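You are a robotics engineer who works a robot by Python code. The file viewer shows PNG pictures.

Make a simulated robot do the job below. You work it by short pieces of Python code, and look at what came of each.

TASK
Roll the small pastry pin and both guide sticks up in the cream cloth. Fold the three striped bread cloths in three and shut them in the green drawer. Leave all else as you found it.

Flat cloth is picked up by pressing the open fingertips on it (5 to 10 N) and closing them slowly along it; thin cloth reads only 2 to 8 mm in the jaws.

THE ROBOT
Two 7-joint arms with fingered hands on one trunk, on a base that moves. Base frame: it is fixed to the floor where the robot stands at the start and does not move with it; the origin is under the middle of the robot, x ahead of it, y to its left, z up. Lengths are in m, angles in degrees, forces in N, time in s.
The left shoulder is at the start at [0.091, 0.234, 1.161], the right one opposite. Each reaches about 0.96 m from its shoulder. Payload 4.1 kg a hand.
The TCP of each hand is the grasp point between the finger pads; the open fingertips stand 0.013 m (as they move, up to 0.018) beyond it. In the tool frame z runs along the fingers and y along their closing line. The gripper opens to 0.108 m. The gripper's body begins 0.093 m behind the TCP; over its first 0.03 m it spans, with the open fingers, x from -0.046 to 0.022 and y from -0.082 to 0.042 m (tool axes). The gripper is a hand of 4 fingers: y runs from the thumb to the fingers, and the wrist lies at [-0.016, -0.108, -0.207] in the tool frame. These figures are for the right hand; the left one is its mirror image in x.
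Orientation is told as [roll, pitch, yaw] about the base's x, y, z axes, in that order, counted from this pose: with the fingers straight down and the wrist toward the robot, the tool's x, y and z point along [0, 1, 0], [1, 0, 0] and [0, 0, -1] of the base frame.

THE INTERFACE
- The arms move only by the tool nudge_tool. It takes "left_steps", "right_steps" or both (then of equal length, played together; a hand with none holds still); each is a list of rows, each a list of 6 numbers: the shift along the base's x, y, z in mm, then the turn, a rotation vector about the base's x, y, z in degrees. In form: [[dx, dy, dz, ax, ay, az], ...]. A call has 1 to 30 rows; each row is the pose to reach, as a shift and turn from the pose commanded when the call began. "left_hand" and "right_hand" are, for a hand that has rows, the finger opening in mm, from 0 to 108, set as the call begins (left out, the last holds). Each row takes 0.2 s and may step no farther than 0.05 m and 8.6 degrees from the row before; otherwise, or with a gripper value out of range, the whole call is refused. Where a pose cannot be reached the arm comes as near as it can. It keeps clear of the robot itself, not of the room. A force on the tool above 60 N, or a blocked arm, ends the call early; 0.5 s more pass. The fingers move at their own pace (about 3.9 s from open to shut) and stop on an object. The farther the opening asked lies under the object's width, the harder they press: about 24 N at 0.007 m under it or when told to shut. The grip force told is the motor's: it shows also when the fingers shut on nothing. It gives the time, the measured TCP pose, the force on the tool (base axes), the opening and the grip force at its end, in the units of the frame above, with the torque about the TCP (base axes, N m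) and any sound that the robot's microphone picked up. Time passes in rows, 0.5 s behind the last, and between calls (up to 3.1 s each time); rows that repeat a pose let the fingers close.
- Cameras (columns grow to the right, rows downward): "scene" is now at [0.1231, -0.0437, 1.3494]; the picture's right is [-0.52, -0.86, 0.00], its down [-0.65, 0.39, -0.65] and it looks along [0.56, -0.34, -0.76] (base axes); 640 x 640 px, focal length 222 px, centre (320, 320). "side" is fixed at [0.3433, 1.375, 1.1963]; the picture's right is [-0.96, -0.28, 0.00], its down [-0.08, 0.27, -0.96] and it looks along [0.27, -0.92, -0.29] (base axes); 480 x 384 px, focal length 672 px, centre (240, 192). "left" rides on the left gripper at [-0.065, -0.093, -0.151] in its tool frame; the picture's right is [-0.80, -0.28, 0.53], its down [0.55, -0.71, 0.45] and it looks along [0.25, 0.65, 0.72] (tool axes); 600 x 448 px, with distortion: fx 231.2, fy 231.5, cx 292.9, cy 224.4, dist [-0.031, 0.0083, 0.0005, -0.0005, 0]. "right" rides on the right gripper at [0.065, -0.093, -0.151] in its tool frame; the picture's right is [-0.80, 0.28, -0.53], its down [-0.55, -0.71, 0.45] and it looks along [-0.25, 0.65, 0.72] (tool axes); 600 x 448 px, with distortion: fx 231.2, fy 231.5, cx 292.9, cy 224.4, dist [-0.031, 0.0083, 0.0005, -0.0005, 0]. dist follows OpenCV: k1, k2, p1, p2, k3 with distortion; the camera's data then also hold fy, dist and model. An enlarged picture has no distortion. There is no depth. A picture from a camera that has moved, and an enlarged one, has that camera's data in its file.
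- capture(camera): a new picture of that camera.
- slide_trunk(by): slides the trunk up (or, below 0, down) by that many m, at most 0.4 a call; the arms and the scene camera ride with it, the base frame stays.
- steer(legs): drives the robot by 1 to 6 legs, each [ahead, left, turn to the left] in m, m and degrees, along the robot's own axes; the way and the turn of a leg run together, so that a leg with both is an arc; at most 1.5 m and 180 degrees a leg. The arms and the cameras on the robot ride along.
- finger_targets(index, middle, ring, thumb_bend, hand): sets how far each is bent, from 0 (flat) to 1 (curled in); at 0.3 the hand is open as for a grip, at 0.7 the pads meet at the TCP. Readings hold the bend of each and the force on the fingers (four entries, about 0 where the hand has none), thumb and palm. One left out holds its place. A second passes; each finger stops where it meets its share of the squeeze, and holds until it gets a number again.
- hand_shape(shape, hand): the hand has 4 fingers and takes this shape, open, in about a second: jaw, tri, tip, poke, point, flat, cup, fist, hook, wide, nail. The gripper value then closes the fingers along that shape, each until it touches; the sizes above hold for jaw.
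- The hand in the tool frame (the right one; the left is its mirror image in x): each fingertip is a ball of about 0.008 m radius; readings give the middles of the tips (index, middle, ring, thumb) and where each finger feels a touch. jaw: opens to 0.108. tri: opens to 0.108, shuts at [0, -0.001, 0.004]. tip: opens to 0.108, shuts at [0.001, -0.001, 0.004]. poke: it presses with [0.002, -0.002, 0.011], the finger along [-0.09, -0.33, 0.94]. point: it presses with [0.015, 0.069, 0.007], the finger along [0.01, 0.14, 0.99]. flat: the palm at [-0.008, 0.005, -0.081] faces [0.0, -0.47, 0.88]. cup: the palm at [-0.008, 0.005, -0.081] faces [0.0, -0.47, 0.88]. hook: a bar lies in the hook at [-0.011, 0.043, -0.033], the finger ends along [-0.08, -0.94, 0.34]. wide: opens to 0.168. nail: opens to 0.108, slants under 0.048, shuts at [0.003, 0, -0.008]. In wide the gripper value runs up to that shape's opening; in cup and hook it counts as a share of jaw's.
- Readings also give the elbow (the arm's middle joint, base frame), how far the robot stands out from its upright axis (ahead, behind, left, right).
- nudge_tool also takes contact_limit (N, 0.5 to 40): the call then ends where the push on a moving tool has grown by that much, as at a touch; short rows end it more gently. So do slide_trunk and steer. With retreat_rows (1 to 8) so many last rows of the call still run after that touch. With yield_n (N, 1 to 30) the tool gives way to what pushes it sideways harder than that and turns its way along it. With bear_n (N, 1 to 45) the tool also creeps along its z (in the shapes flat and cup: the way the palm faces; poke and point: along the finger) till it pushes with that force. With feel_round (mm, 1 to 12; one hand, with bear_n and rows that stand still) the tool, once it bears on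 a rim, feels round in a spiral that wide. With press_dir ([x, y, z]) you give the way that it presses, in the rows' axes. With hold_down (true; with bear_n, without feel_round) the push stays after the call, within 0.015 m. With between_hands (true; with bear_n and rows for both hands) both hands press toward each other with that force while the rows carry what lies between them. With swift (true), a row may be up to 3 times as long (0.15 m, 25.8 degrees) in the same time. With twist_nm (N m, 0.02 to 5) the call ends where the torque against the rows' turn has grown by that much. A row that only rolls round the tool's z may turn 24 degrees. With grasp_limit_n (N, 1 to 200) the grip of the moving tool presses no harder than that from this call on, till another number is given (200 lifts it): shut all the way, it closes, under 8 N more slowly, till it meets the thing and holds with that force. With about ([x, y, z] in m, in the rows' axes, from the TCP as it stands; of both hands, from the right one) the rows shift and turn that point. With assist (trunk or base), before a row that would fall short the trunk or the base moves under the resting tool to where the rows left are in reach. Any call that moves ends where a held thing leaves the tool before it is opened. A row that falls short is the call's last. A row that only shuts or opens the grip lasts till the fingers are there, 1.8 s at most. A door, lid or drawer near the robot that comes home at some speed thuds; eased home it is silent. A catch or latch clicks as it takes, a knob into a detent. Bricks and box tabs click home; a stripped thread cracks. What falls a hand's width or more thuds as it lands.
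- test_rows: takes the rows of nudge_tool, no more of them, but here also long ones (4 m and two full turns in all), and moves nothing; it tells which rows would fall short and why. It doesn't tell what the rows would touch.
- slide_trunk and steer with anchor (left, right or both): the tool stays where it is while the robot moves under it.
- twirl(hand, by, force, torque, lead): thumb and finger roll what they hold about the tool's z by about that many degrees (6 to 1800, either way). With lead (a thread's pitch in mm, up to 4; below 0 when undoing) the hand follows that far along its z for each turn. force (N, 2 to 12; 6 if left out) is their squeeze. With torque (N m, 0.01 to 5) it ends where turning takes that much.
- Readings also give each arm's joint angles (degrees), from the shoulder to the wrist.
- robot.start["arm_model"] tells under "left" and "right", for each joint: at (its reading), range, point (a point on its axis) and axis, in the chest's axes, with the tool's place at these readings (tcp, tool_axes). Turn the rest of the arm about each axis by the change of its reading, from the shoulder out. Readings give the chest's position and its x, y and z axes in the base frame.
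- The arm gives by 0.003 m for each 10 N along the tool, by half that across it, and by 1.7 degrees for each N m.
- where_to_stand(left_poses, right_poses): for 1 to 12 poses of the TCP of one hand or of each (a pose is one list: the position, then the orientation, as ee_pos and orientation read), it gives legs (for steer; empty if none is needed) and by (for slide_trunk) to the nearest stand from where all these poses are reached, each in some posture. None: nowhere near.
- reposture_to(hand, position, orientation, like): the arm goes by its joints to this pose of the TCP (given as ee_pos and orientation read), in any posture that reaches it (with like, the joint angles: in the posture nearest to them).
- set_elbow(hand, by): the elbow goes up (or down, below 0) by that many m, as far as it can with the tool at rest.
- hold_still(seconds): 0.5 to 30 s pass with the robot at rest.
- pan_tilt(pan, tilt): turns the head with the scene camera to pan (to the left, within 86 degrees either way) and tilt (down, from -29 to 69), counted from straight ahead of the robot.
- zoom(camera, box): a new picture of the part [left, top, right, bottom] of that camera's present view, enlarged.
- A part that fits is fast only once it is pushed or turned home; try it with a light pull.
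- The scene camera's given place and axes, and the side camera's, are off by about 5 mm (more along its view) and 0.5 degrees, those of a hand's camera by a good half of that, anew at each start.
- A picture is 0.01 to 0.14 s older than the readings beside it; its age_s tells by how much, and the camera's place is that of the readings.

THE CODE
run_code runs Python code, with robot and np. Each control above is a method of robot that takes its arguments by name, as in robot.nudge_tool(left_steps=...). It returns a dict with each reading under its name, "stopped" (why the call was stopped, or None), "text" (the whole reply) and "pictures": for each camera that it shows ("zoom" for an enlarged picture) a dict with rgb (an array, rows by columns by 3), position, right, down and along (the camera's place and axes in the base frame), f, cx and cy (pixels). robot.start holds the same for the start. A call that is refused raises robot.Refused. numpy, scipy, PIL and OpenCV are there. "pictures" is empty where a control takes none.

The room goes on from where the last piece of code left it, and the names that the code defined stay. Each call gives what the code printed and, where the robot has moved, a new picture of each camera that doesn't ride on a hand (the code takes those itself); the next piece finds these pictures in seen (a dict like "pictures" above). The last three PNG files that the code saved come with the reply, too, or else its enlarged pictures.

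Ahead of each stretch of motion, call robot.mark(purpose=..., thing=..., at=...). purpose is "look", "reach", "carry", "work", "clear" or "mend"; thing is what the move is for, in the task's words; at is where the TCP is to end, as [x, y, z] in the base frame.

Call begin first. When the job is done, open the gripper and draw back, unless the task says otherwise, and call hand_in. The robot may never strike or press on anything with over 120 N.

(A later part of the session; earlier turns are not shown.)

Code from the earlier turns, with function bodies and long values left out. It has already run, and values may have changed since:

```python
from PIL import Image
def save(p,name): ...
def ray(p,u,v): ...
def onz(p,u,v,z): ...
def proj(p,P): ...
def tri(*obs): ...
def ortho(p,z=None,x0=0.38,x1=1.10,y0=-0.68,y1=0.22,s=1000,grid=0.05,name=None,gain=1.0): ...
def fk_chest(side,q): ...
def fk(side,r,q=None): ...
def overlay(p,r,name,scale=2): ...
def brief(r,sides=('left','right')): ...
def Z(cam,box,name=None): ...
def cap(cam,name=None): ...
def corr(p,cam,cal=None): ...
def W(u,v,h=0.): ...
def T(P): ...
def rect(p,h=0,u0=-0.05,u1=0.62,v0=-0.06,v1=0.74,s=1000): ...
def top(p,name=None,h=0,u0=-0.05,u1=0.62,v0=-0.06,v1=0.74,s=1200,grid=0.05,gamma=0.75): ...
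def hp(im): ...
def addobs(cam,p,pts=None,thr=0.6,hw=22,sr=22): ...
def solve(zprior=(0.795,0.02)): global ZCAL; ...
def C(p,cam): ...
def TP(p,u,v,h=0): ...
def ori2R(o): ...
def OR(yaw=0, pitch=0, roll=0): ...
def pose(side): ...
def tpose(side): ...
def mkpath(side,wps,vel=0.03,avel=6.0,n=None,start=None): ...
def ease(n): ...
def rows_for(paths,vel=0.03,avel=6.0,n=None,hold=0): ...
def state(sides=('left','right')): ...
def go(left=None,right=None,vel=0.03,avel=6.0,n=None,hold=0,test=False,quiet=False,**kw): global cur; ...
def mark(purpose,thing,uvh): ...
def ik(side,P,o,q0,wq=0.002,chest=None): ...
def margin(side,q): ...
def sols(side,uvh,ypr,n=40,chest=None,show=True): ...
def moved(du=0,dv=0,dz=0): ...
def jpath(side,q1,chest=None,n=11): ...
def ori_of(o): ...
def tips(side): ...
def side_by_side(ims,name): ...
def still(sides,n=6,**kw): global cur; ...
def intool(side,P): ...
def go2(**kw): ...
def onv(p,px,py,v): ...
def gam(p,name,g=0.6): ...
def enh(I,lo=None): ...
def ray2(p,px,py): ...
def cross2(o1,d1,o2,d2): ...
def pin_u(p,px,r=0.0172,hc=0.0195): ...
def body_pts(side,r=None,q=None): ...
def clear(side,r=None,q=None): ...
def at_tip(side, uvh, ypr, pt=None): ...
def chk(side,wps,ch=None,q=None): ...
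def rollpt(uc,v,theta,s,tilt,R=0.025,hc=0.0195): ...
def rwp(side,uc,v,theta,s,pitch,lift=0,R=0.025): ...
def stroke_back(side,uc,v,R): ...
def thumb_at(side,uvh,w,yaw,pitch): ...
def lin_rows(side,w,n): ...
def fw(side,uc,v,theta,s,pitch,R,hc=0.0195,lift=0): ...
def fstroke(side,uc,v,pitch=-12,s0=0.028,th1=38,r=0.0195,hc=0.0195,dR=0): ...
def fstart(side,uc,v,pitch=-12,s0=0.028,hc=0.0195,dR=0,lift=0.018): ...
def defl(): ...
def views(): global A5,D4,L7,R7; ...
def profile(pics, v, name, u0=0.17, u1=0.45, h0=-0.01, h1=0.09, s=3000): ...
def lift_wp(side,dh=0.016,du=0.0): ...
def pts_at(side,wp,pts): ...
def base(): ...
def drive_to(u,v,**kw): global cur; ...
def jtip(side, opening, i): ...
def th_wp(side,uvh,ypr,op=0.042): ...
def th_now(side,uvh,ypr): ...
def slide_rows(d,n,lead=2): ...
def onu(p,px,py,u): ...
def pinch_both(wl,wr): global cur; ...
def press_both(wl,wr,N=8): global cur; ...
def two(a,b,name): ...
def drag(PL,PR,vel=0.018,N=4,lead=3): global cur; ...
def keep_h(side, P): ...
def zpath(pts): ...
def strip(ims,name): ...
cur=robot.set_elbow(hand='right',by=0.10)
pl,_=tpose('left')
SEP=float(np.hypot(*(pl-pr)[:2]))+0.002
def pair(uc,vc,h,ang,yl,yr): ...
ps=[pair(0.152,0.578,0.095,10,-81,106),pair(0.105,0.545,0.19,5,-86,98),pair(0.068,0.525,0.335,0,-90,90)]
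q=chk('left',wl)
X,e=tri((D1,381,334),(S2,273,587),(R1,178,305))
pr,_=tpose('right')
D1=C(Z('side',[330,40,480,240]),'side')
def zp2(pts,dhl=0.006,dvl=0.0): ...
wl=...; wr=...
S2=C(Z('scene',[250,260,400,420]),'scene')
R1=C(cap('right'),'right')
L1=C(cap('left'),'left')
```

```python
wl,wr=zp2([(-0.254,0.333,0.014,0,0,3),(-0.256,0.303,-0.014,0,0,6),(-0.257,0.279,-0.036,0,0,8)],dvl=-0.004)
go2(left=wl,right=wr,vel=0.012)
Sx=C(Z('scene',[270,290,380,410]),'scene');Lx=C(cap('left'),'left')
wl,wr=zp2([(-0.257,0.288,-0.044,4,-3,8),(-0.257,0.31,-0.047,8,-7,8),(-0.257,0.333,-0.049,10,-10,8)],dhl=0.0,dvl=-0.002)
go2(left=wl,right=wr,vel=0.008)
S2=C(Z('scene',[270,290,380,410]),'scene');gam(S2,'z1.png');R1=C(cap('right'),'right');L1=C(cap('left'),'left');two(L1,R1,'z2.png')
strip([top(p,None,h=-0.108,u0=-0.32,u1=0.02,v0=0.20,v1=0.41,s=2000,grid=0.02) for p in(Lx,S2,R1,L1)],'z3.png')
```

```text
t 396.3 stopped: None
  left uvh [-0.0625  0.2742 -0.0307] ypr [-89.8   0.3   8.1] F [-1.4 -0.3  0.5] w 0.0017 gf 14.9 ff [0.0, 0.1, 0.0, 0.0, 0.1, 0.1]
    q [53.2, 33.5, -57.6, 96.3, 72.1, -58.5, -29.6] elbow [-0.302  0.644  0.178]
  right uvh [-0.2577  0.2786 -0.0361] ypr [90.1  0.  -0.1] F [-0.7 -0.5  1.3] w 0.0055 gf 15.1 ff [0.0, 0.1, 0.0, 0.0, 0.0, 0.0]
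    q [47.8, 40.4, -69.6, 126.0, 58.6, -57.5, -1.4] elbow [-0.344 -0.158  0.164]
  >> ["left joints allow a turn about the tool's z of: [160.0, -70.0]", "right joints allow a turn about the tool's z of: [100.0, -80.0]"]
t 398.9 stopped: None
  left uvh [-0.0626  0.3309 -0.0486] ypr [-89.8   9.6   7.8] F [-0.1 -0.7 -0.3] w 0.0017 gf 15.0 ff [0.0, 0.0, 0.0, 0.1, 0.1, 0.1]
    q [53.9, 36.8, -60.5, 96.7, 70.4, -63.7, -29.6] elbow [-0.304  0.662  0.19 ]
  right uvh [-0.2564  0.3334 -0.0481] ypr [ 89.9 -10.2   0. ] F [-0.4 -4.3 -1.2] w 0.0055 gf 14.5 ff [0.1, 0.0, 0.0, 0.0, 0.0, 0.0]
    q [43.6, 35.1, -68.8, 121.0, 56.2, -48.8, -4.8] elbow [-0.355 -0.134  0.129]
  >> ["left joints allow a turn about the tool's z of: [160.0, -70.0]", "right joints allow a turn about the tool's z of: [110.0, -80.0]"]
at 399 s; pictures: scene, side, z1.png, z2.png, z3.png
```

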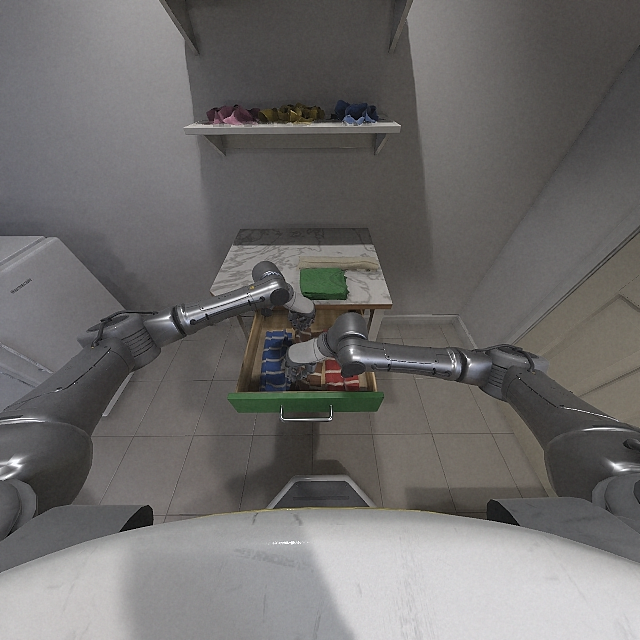

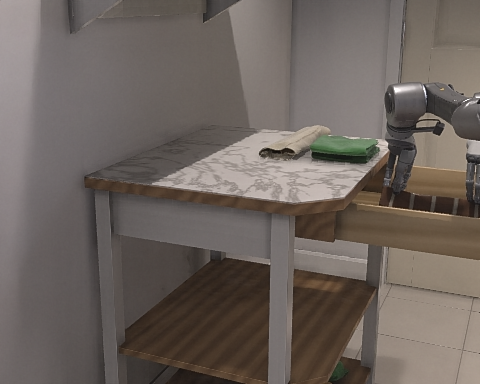

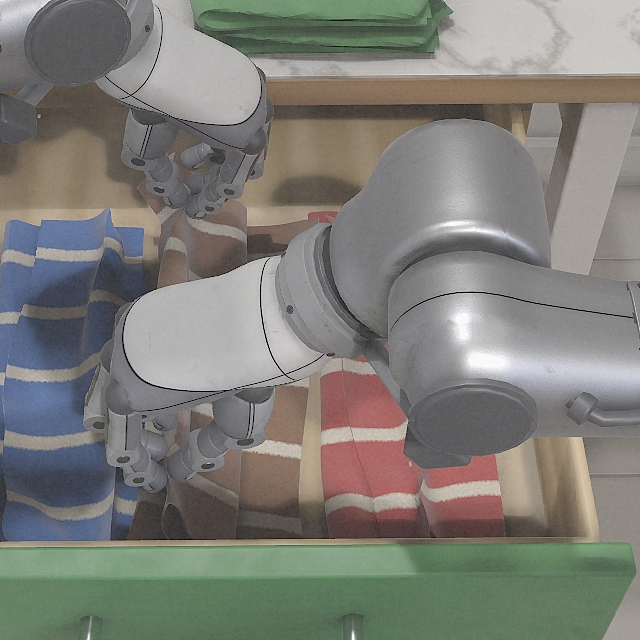

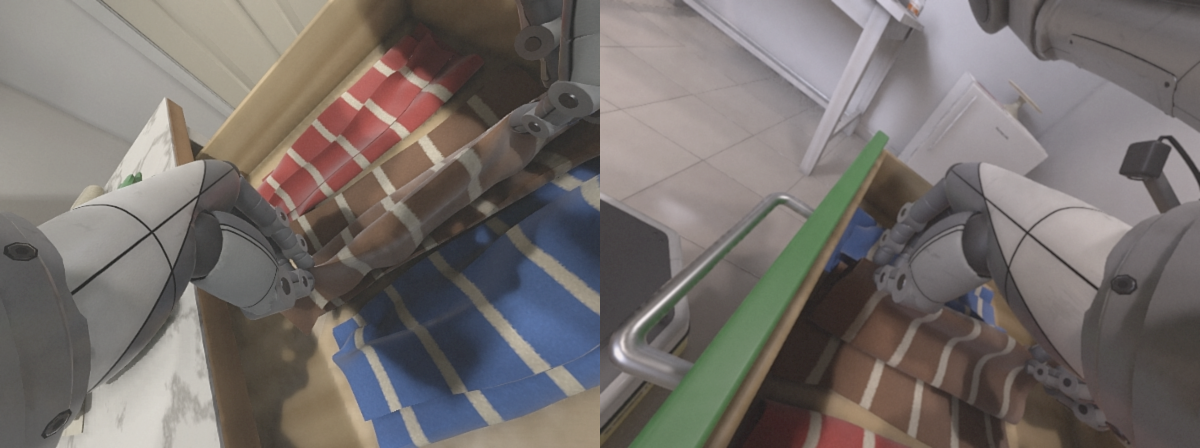

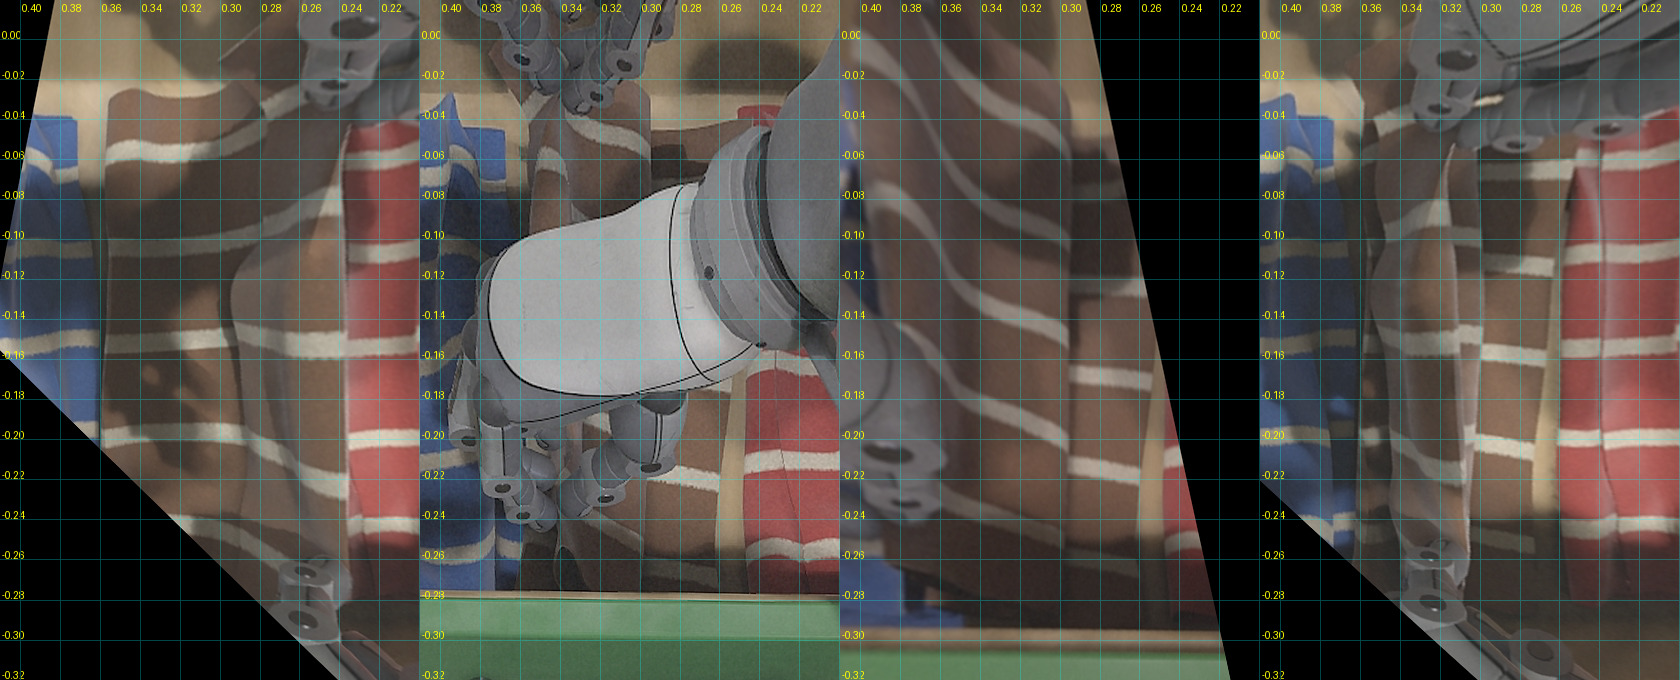

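```python
La=C(Z('left',[270,150,530,344]),'left');a=np.asarray(La['rgb']).astype(float);Image.fromarray((np.clip(a/170,0,1)**0.7*255).astype('uint8')).resize((1200,896),Image.BICUBIC).save('z1.png')
Ra=C(Z('right',[170,230,330,350]),'right');a=np.asarray(Ra['rgb']).astype(float);Image.fromarray((np.clip(a/130,0,1)**0.7*255).astype('uint8')).save('z2.png')
Da=C(Z('side',[370,175,480,225]),'side');a=np.asarray(Da['rgb']).astype(float);Image.fromarray((np.clip(a/150,0,1)**0.7*255).astype('uint8')).save('z3.png')
```

```text
at 399 s; pictures: z1.png, z2.png, z3.png
```

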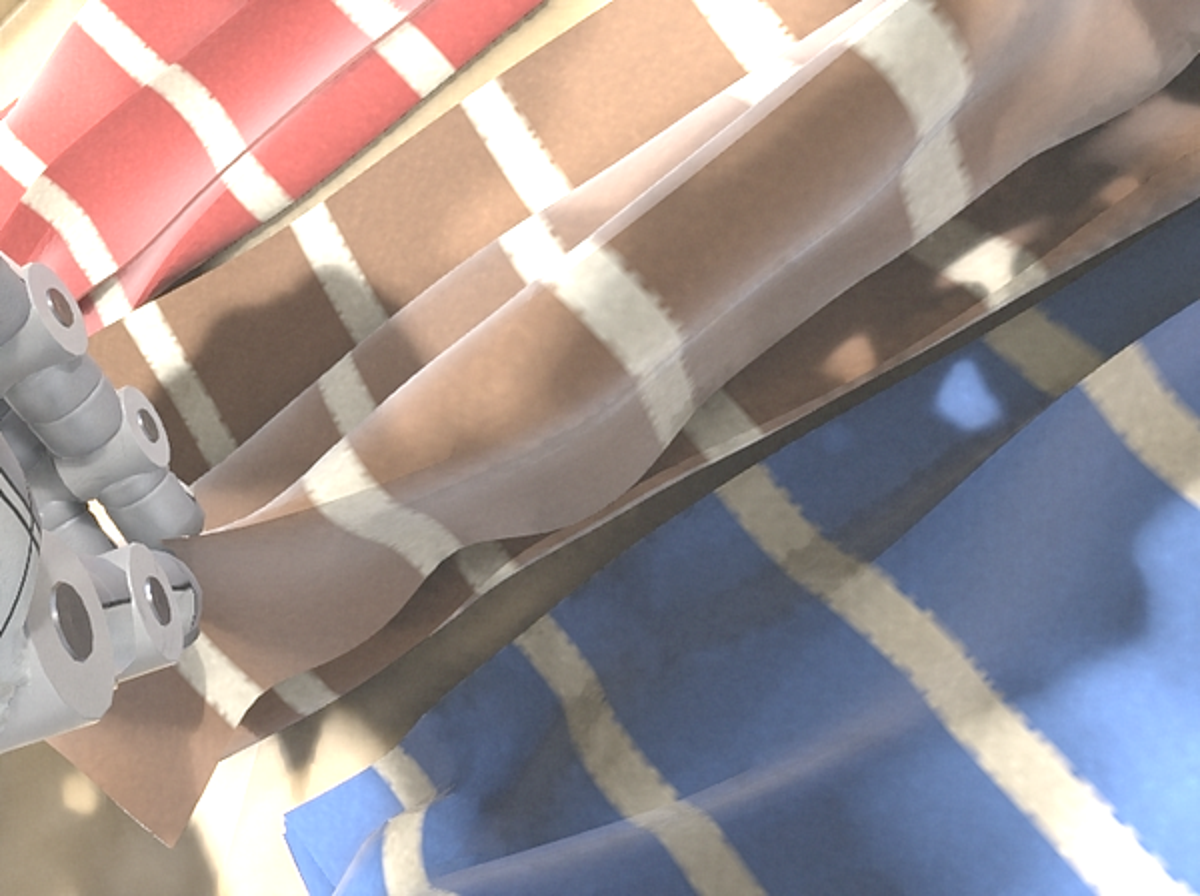

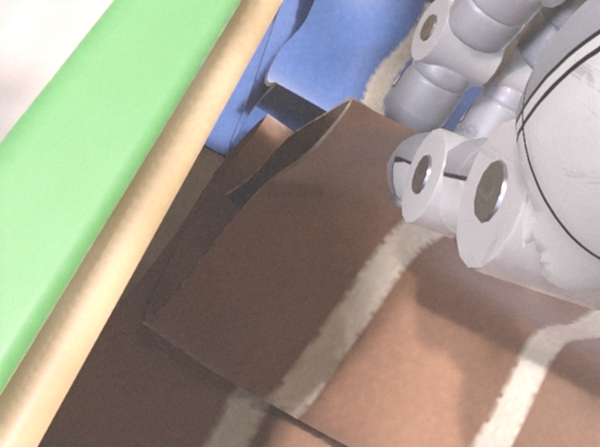

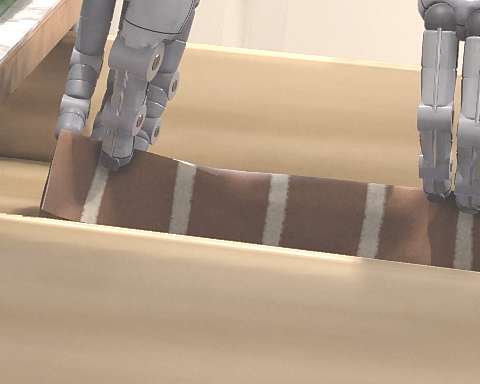

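```python
wl,wr=zp2([(-0.257,0.342,-0.052,10,-10,8),(-0.257,0.336,-0.059,10,-10,8),(-0.257,0.318,-0.067,9,-8,8),(-0.257,0.298,-0.080,6,-4,8),(-0.257,0.285,-0.093,3,0,8)],dhl=0.0,dvl=-0.001)
go2(left=wl,right=wr,vel=0.007)
S2=C(Z('scene',[270,290,380,410]),'scene');gam(S2,'z1.png');R1=C(cap('right'),'right');L1=C(cap('left'),'left');two(L1,R1,'z2.png')
strip([top(p,None,h=-0.105,u0=-0.32,u1=0.02,v0=0.20,v1=0.41,s=2000,grid=0.02) for p in(S2,R1,L1)],'z3.png')
```

```text
t 402.1 stopped: None
  left uvh [-0.062   0.2847 -0.0935] ypr [-90.2   3.4   8. ] F [-1.7 -0.9  0.6] w 0.0017 gf 14.9 ff [0.1, 0.1, 0.0, 0.0, 0.1, 0.0]
    q [50.7, 30.8, -60.7, 90.1, 69.6, -56.3, -33.9] elbow [-0.31   0.631  0.155]
  right uvh [-0.2574  0.2843 -0.0935] ypr [89.8  0.1  0.1] F [-0.5 -1.2  0.9] w 0.0055 gf 15.0 ff [0.1, 0.0, 0.0, 0.1, 0.1, 0.1]
    q [43.9, 37.4, -72.7, 119.6, 54.5, -53.9, -4.9] elbow [-0.358 -0.146  0.135]
  >> ["left joints allow a turn about the tool's z of: [150.0, -70.0]", "right joints allow a turn about the tool's z of: [120.0, -70.0]"]
at 402 s; pictures: scene, side, z1.png, z2.png, z3.png
```

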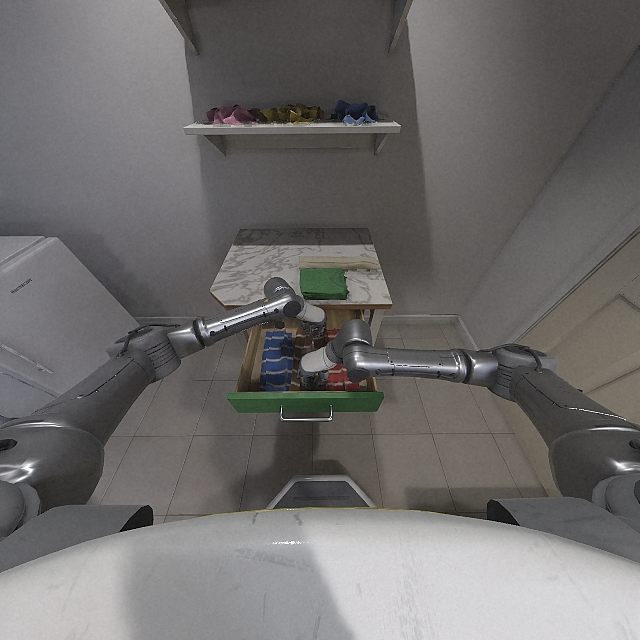

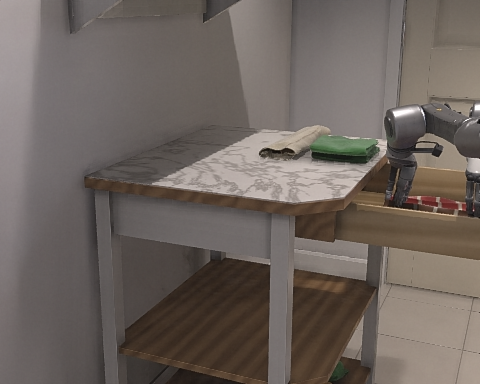

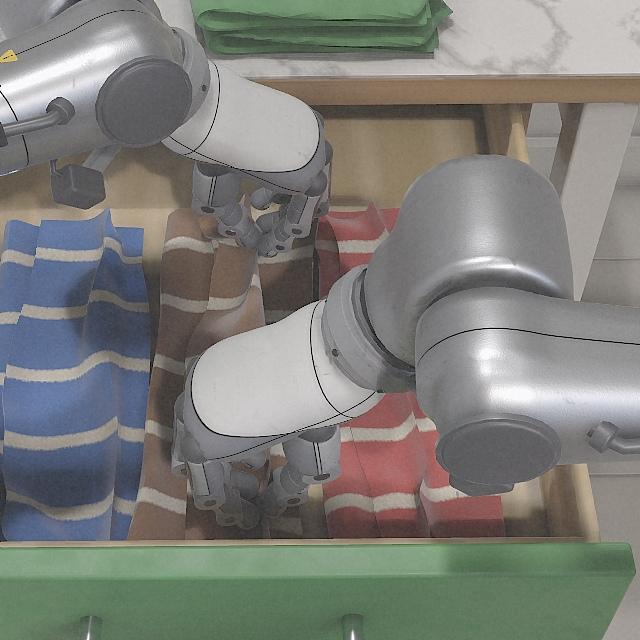

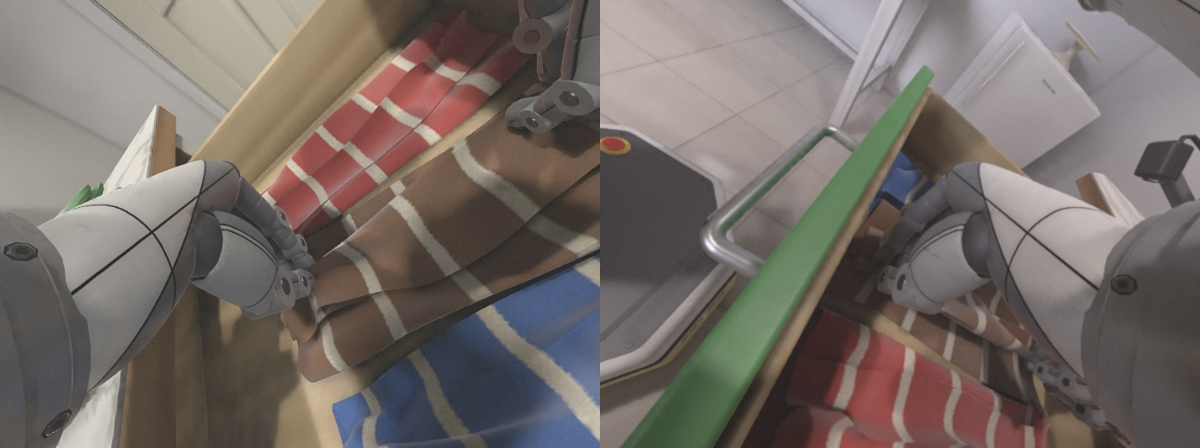

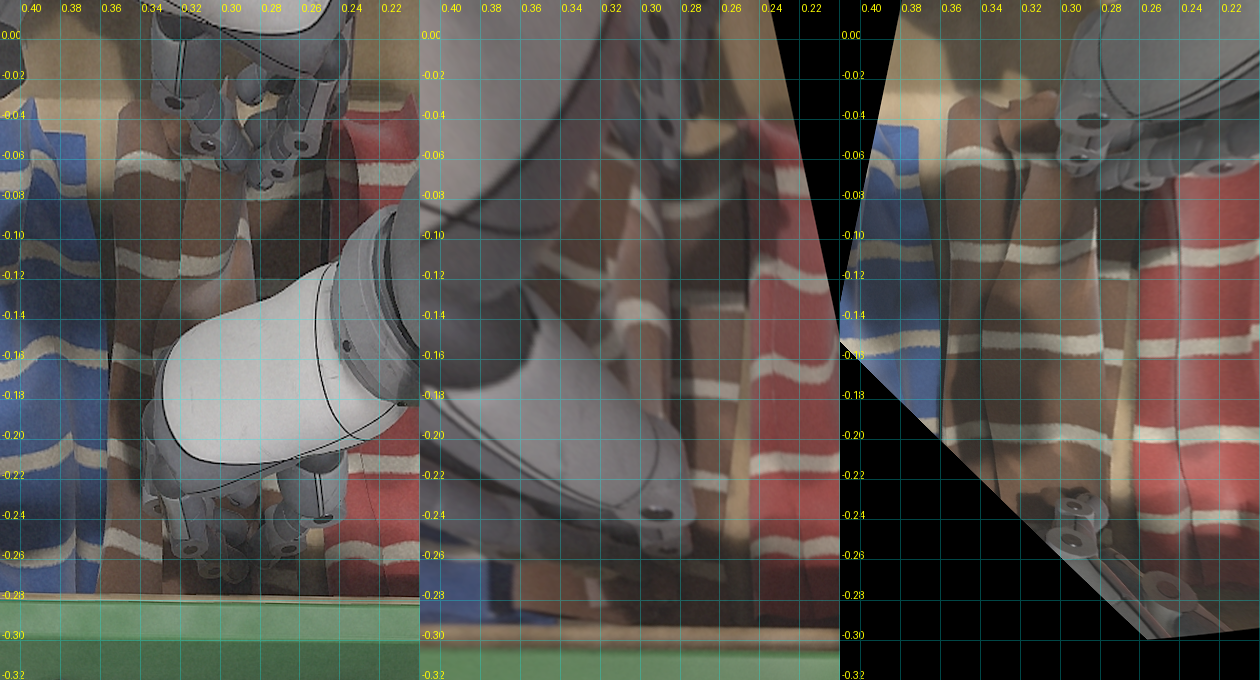

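```python
mark('mend','draw the slack out of the brown striped cloth',(-0.257,0.232,-0.08))
wl,wr=zp2([(-0.257,0.27,-0.085,2,0,8),(-0.257,0.232,-0.080,0,0,8)],dhl=0.0,dvl=0.0)
wl[-1]=(wl[-1][0],0.224)+wl[-1][2:]
go2(left=wl,right=wr,vel=0.008)
S2=C(Z('scene',[270,290,380,410]),'scene');gam(S2,'z1.png');R1=C(cap('right'),'right');L1=C(cap('left'),'left');two(L1,R1,'z2.png')
strip([top(p,None,h=-0.105,u0=-0.32,u1=0.02,v0=0.18,v1=0.39,s=2000,grid=0.02) for p in(S2,R1,L1)],'z3.png')
```

```text
t 405.4 stopped: None
  left uvh [-0.0621  0.2232 -0.0795] ypr [-89.9   0.    8. ] F [-1.8 -1.3 -0.1] w 0.0017 gf 14.6 ff [0.0, 0.1, 0.1, 0.1, 0.0, 0.0]
    q [52.3, 25.2, -60.4, 87.7, 67.9, -55.0, -30.8] elbow [-0.3    0.594  0.15 ]
  right uvh [-0.257   0.2326 -0.0806] ypr [89.8  0.1  0.1] F [ 0.3 -0.7 -1.4] w 0.0055 gf 15.2 ff [0.0, 0.0, 0.0, 0.0, 0.1, 0.0]
    q [43.2, 45.4, -71.1, 124.1, 59.0, -52.2, -8.4] elbow [-0.374 -0.191  0.159]
  >> ["left joints allow a turn about the tool's z of: [90.0, -70.0]", "right joints allow a turn about the tool's z of: [130.0, -80.0]"]
at 405 s; pictures: scene, side, z1.png, z2.png, z3.png
```

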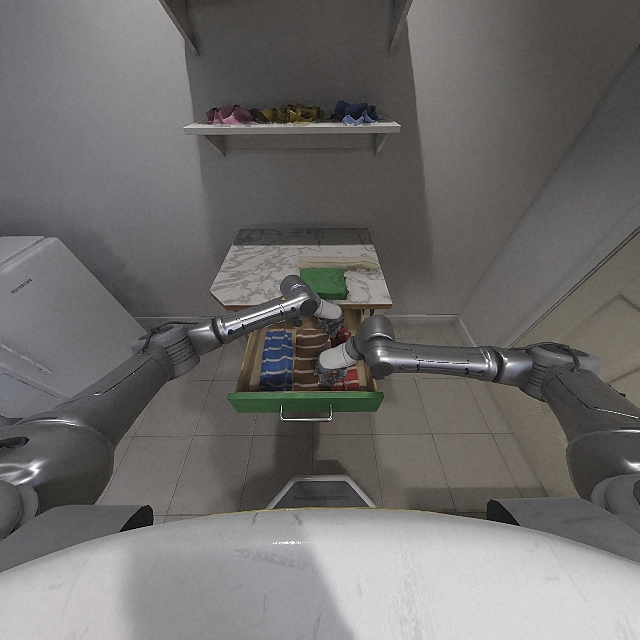

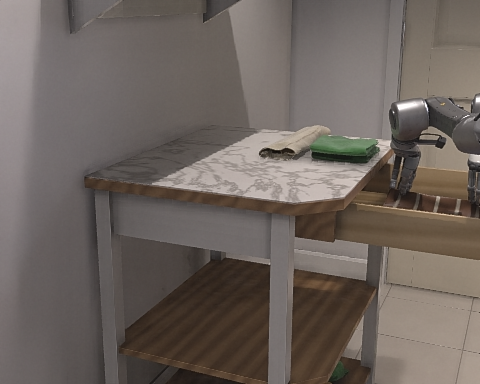

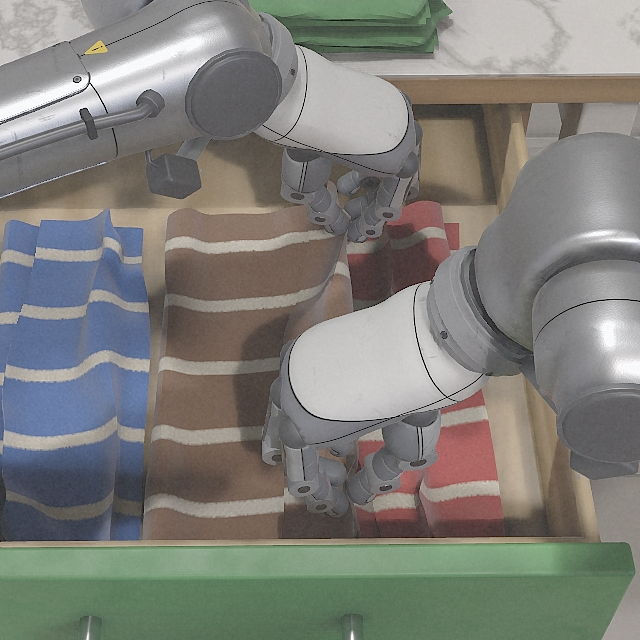

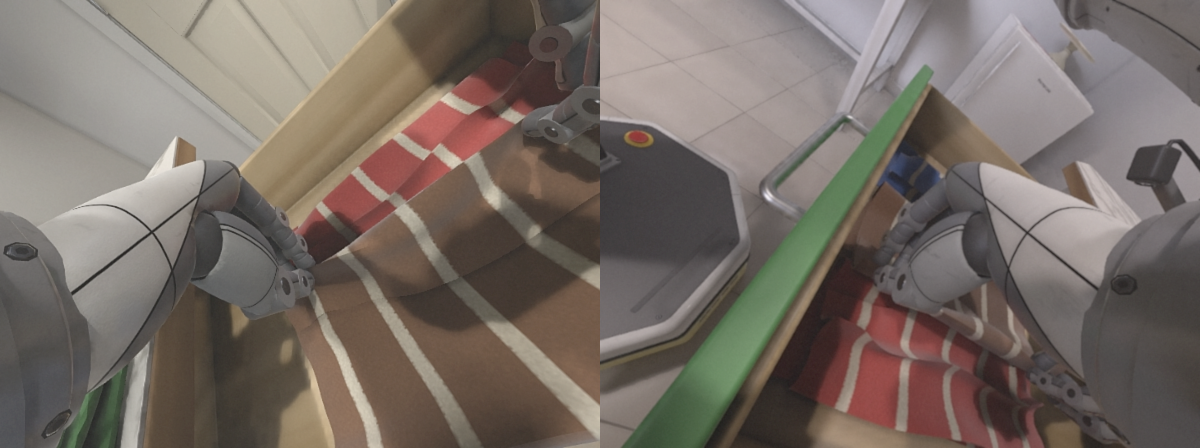

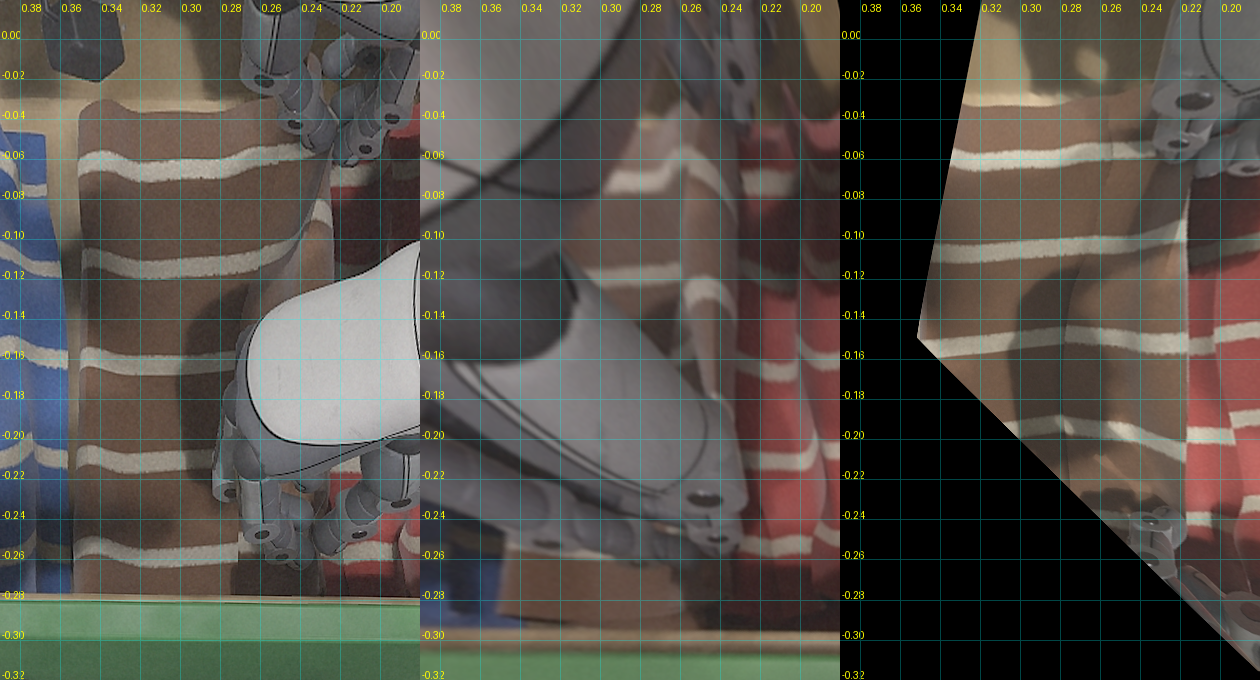

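```python
import inspect
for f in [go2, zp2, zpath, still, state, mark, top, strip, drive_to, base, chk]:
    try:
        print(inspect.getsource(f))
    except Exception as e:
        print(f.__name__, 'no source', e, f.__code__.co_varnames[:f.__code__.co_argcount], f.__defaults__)
state(cur) if 'state' in globals() else None
S2=C(Z('scene',[270,290,380,410]),'scene')
```

```text
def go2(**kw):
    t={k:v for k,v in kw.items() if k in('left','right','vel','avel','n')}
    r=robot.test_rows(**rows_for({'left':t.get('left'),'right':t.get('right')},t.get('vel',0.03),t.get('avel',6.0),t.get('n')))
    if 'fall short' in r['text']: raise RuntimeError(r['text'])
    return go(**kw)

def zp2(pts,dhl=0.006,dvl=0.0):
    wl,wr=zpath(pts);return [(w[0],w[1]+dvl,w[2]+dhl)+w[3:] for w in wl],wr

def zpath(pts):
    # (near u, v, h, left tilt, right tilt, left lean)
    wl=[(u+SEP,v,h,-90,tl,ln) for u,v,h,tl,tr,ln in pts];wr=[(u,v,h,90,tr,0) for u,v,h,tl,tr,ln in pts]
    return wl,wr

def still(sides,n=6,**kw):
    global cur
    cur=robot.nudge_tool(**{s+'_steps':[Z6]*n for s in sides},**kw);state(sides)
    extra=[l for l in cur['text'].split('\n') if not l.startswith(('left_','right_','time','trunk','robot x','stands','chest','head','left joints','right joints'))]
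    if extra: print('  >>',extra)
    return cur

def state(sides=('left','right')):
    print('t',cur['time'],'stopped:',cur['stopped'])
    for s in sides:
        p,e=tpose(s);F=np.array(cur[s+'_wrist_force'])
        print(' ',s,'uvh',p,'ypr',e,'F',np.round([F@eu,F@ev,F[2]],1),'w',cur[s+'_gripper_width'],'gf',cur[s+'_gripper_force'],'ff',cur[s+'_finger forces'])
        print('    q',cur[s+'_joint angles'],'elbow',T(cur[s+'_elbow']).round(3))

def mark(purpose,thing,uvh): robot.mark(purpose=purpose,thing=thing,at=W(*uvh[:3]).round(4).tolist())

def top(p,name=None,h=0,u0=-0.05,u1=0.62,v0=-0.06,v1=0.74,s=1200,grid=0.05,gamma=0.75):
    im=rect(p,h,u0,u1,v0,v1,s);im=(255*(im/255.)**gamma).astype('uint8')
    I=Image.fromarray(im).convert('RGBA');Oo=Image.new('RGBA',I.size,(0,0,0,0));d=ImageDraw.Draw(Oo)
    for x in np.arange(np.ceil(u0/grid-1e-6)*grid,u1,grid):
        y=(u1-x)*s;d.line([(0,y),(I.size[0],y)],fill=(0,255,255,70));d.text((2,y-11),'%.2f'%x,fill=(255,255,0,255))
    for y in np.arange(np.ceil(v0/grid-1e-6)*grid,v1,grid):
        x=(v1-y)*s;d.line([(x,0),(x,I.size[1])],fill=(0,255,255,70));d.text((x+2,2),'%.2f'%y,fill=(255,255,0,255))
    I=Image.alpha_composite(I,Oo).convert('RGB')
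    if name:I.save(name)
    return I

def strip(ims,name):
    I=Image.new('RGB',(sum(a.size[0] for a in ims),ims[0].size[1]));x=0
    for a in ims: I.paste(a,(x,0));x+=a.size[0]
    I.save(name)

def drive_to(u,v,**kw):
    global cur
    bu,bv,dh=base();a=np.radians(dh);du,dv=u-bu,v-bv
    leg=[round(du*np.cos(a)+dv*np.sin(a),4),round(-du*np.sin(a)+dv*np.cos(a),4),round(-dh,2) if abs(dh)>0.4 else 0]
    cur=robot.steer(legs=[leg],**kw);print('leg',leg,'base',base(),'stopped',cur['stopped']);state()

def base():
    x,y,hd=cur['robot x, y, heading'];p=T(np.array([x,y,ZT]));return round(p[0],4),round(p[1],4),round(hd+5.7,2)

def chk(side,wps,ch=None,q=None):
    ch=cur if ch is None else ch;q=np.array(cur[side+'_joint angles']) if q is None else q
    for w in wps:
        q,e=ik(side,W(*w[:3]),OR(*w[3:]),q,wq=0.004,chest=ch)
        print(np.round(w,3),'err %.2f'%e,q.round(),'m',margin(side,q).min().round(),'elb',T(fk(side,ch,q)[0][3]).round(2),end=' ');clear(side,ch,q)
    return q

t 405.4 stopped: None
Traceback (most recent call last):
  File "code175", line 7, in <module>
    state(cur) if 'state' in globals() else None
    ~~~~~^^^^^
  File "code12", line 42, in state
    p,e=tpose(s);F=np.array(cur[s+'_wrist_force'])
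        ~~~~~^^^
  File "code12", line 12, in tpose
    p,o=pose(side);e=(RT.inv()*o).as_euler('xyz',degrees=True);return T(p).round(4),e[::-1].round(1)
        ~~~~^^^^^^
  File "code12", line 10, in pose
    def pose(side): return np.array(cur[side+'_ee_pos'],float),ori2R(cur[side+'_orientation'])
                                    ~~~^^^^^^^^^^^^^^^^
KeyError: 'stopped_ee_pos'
at 405 s; pictures: none, as the robot has not moved
```

```python
state()
S2=C(Z('scene',[270,290,380,410]),'scene')
pl=C(cap('left'),'left');pr=C(cap('right'),'right')
two(pl,pr,'z2.png')
strip([top(p,None,h=-0.105,u0=-0.32,u1=0.02,v0=0.18,v1=0.39,s=2000,grid=0.02) for p in (S2,pl,pr)],'z3.png')
gam(S2,'z1.png')
```

```text
t 405.4 stopped: None
  left uvh [-0.0621  0.2232 -0.0795] ypr [-89.9   0.    8. ] F [-1.8 -1.3 -0.1] w 0.0017 gf 14.6 ff [0.0, 0.1, 0.1, 0.1, 0.0, 0.0]
    q [52.3, 25.2, -60.4, 87.7, 67.9, -55.0, -30.8] elbow [-0.3    0.594  0.15 ]
  right uvh [-0.257   0.2326 -0.0806] ypr [89.8  0.1  0.1] F [ 0.3 -0.7 -1.4] w 0.0055 gf 15.2 ff [0.0, 0.0, 0.0, 0.0, 0.1, 0.0]
    q [43.2, 45.4, -71.1, 124.1, 59.0, -52.2, -8.4] elbow [-0.374 -0.191  0.159]
at 405 s; pictures: z2.png, z3.png, z1.png
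```

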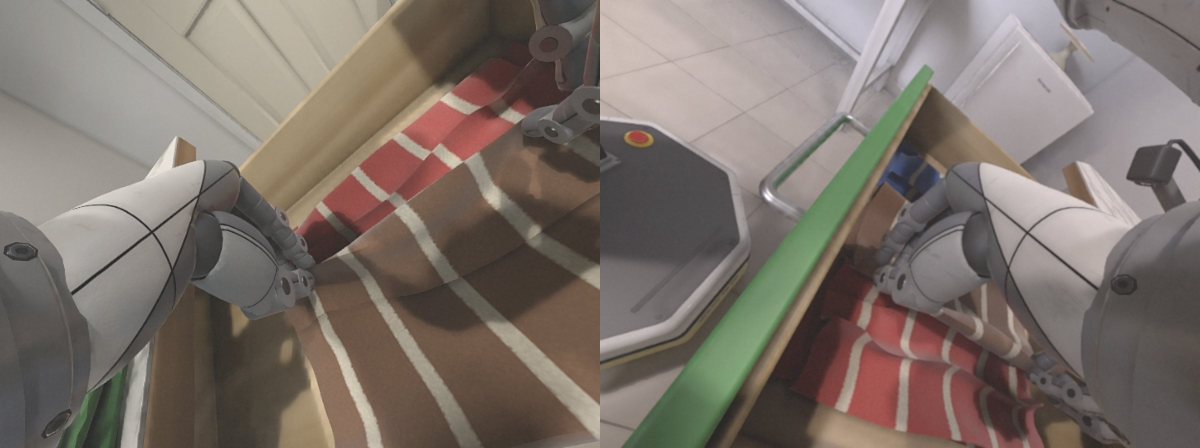

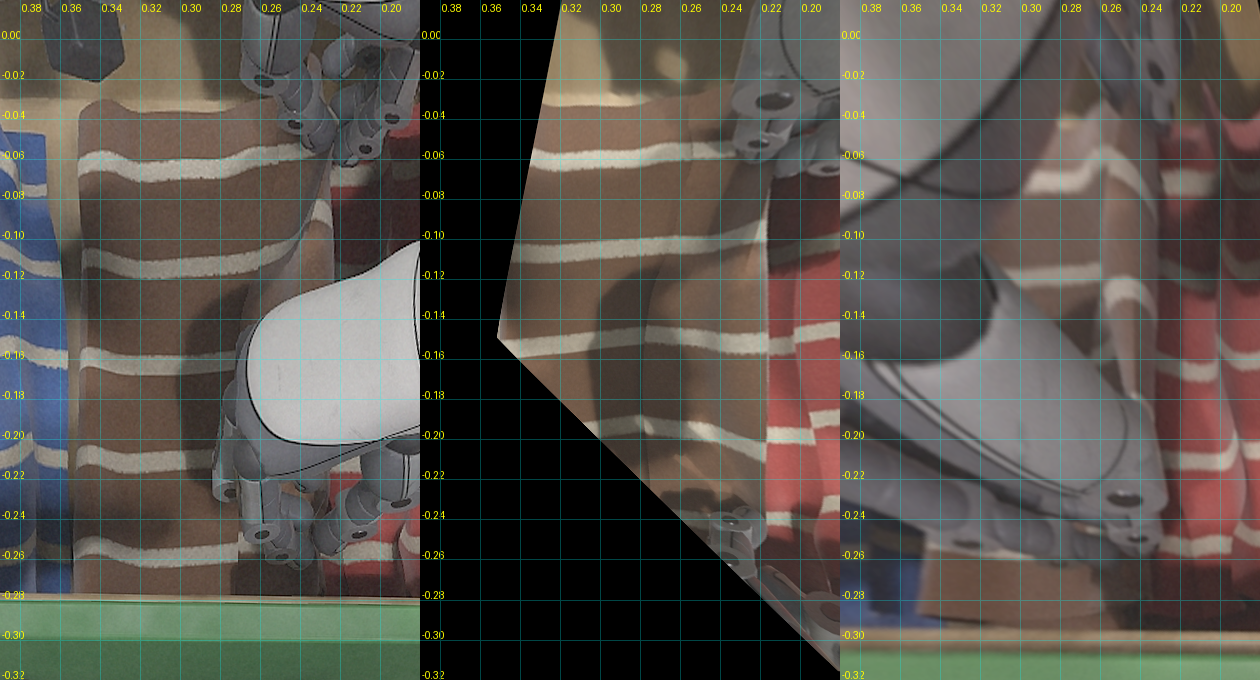

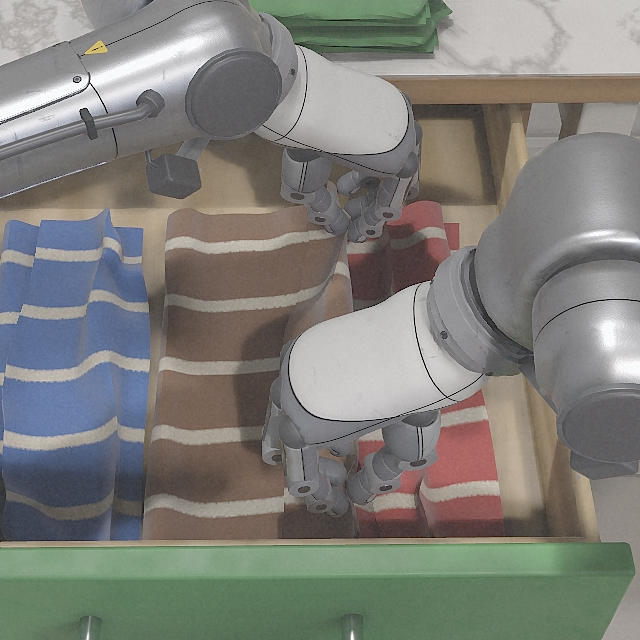

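```python
mark('work','brown striped bread cloth',(-0.257,0.28,-0.083))
wl,wr=zp2([(-0.257,0.256,-0.081,0,0,8),(-0.257,0.28,-0.083,3,-2,8)],dhl=0,dvl=-0.002)
go2(left=wl,right=wr,vel=0.007)
S2=C(Z('scene',[270,290,380,410]),'scene')
pl=C(cap('left'),'left');pr=C(cap('right'),'right')
two(pl,pr,'z2.png')
strip([top(p,None,h=-0.105,u0=-0.32,u1=0.02,v0=0.18,v1=0.39,s=2000,grid=0.02) for p in (S2,pl,pr)],'z3.png')
gam(S2,'z1.png')
```

```text
t 407.9 stopped: None
  left uvh [-0.0616  0.2781 -0.0832] ypr [-89.9   2.9   8. ] F [-1.8 -0.9 -0.5] w 0.0017 gf 14.7 ff [0.1, 0.1, 0.0, 0.1, 0.1, 0.0]
    q [51.1, 30.6, -60.1, 90.9, 69.3, -57.0, -32.7] elbow [-0.308  0.63   0.156]
  right uvh [-0.2569  0.2802 -0.0823] ypr [90.4 -2.1  0.1] F [ 1.5 -2.2  0.4] w 0.0055 gf 15.0 ff [0.0, 0.0, 0.0, 0.1, 0.1, 0.0]
    q [43.8, 39.2, -71.6, 121.0, 56.8, -52.1, -6.7] elbow [-0.361 -0.157  0.14 ]
  >> ["left joints allow a turn about the tool's z of: [150.0, -70.0]", "right joints allow a turn about the tool's z of: [130.0, -80.0]"]
at 408 s; pictures: scene, side, z2.png, z3.png, z1.png
```

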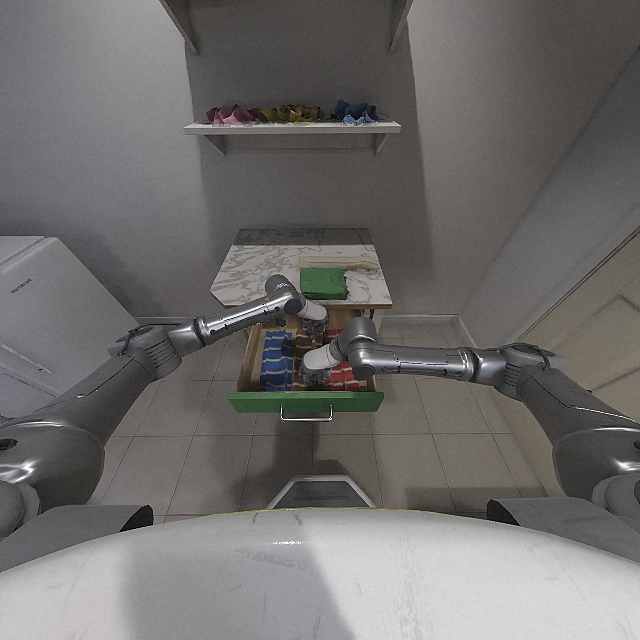

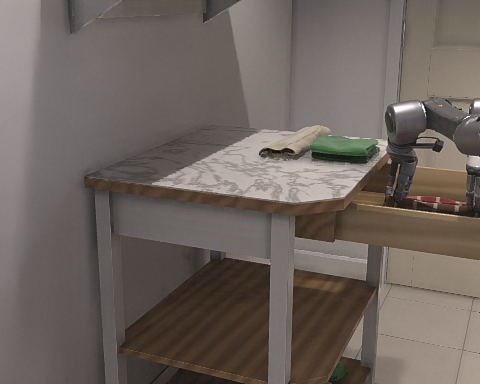

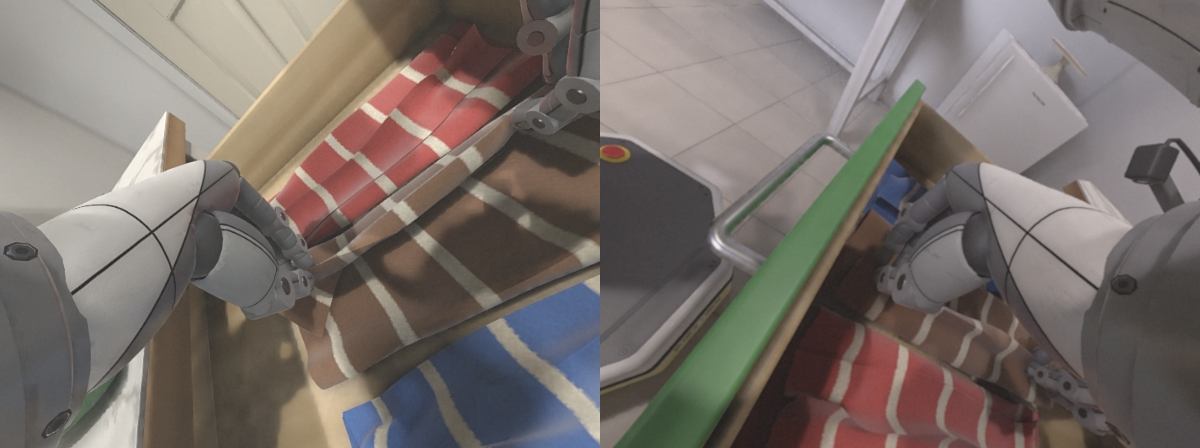

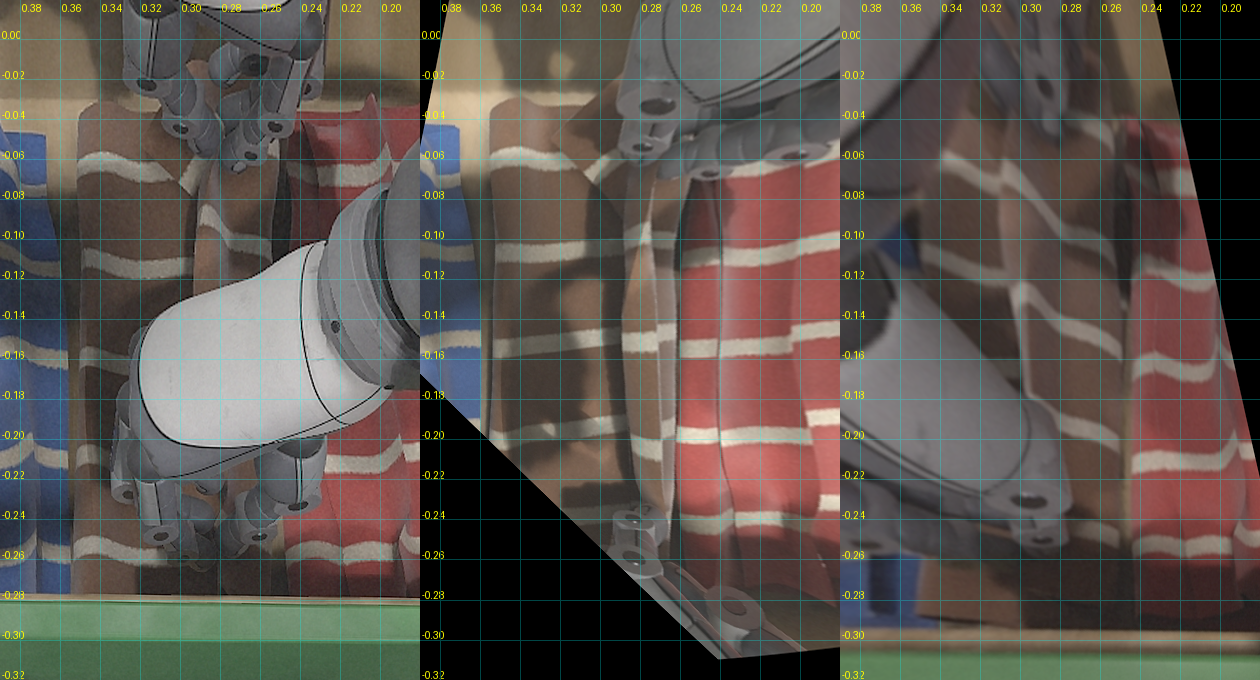

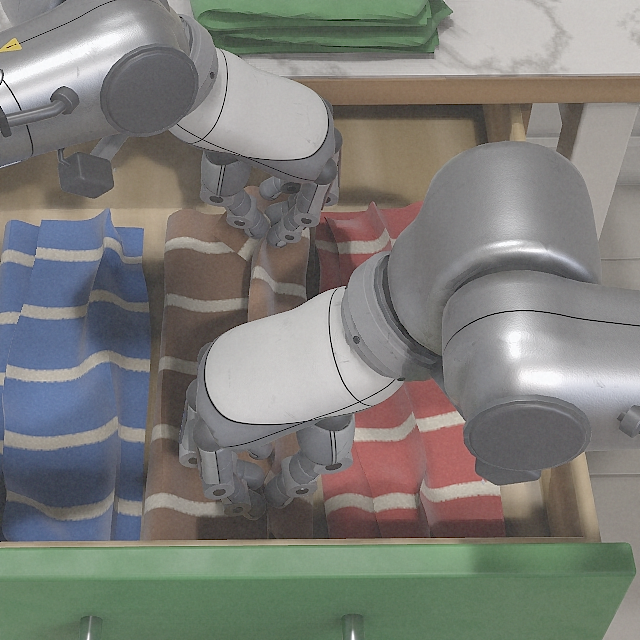

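```python
a=Z('left',[270,100,560,400]);b=Z('right',[230,230,480,440]);c=Z('scene',[292,315,335,385])
gam(a,'z1.png');gam(b,'z2.png');gam(c,'z3.png')
```

```text
at 408 s; pictures: z1.png, z2.png, z3.png
```

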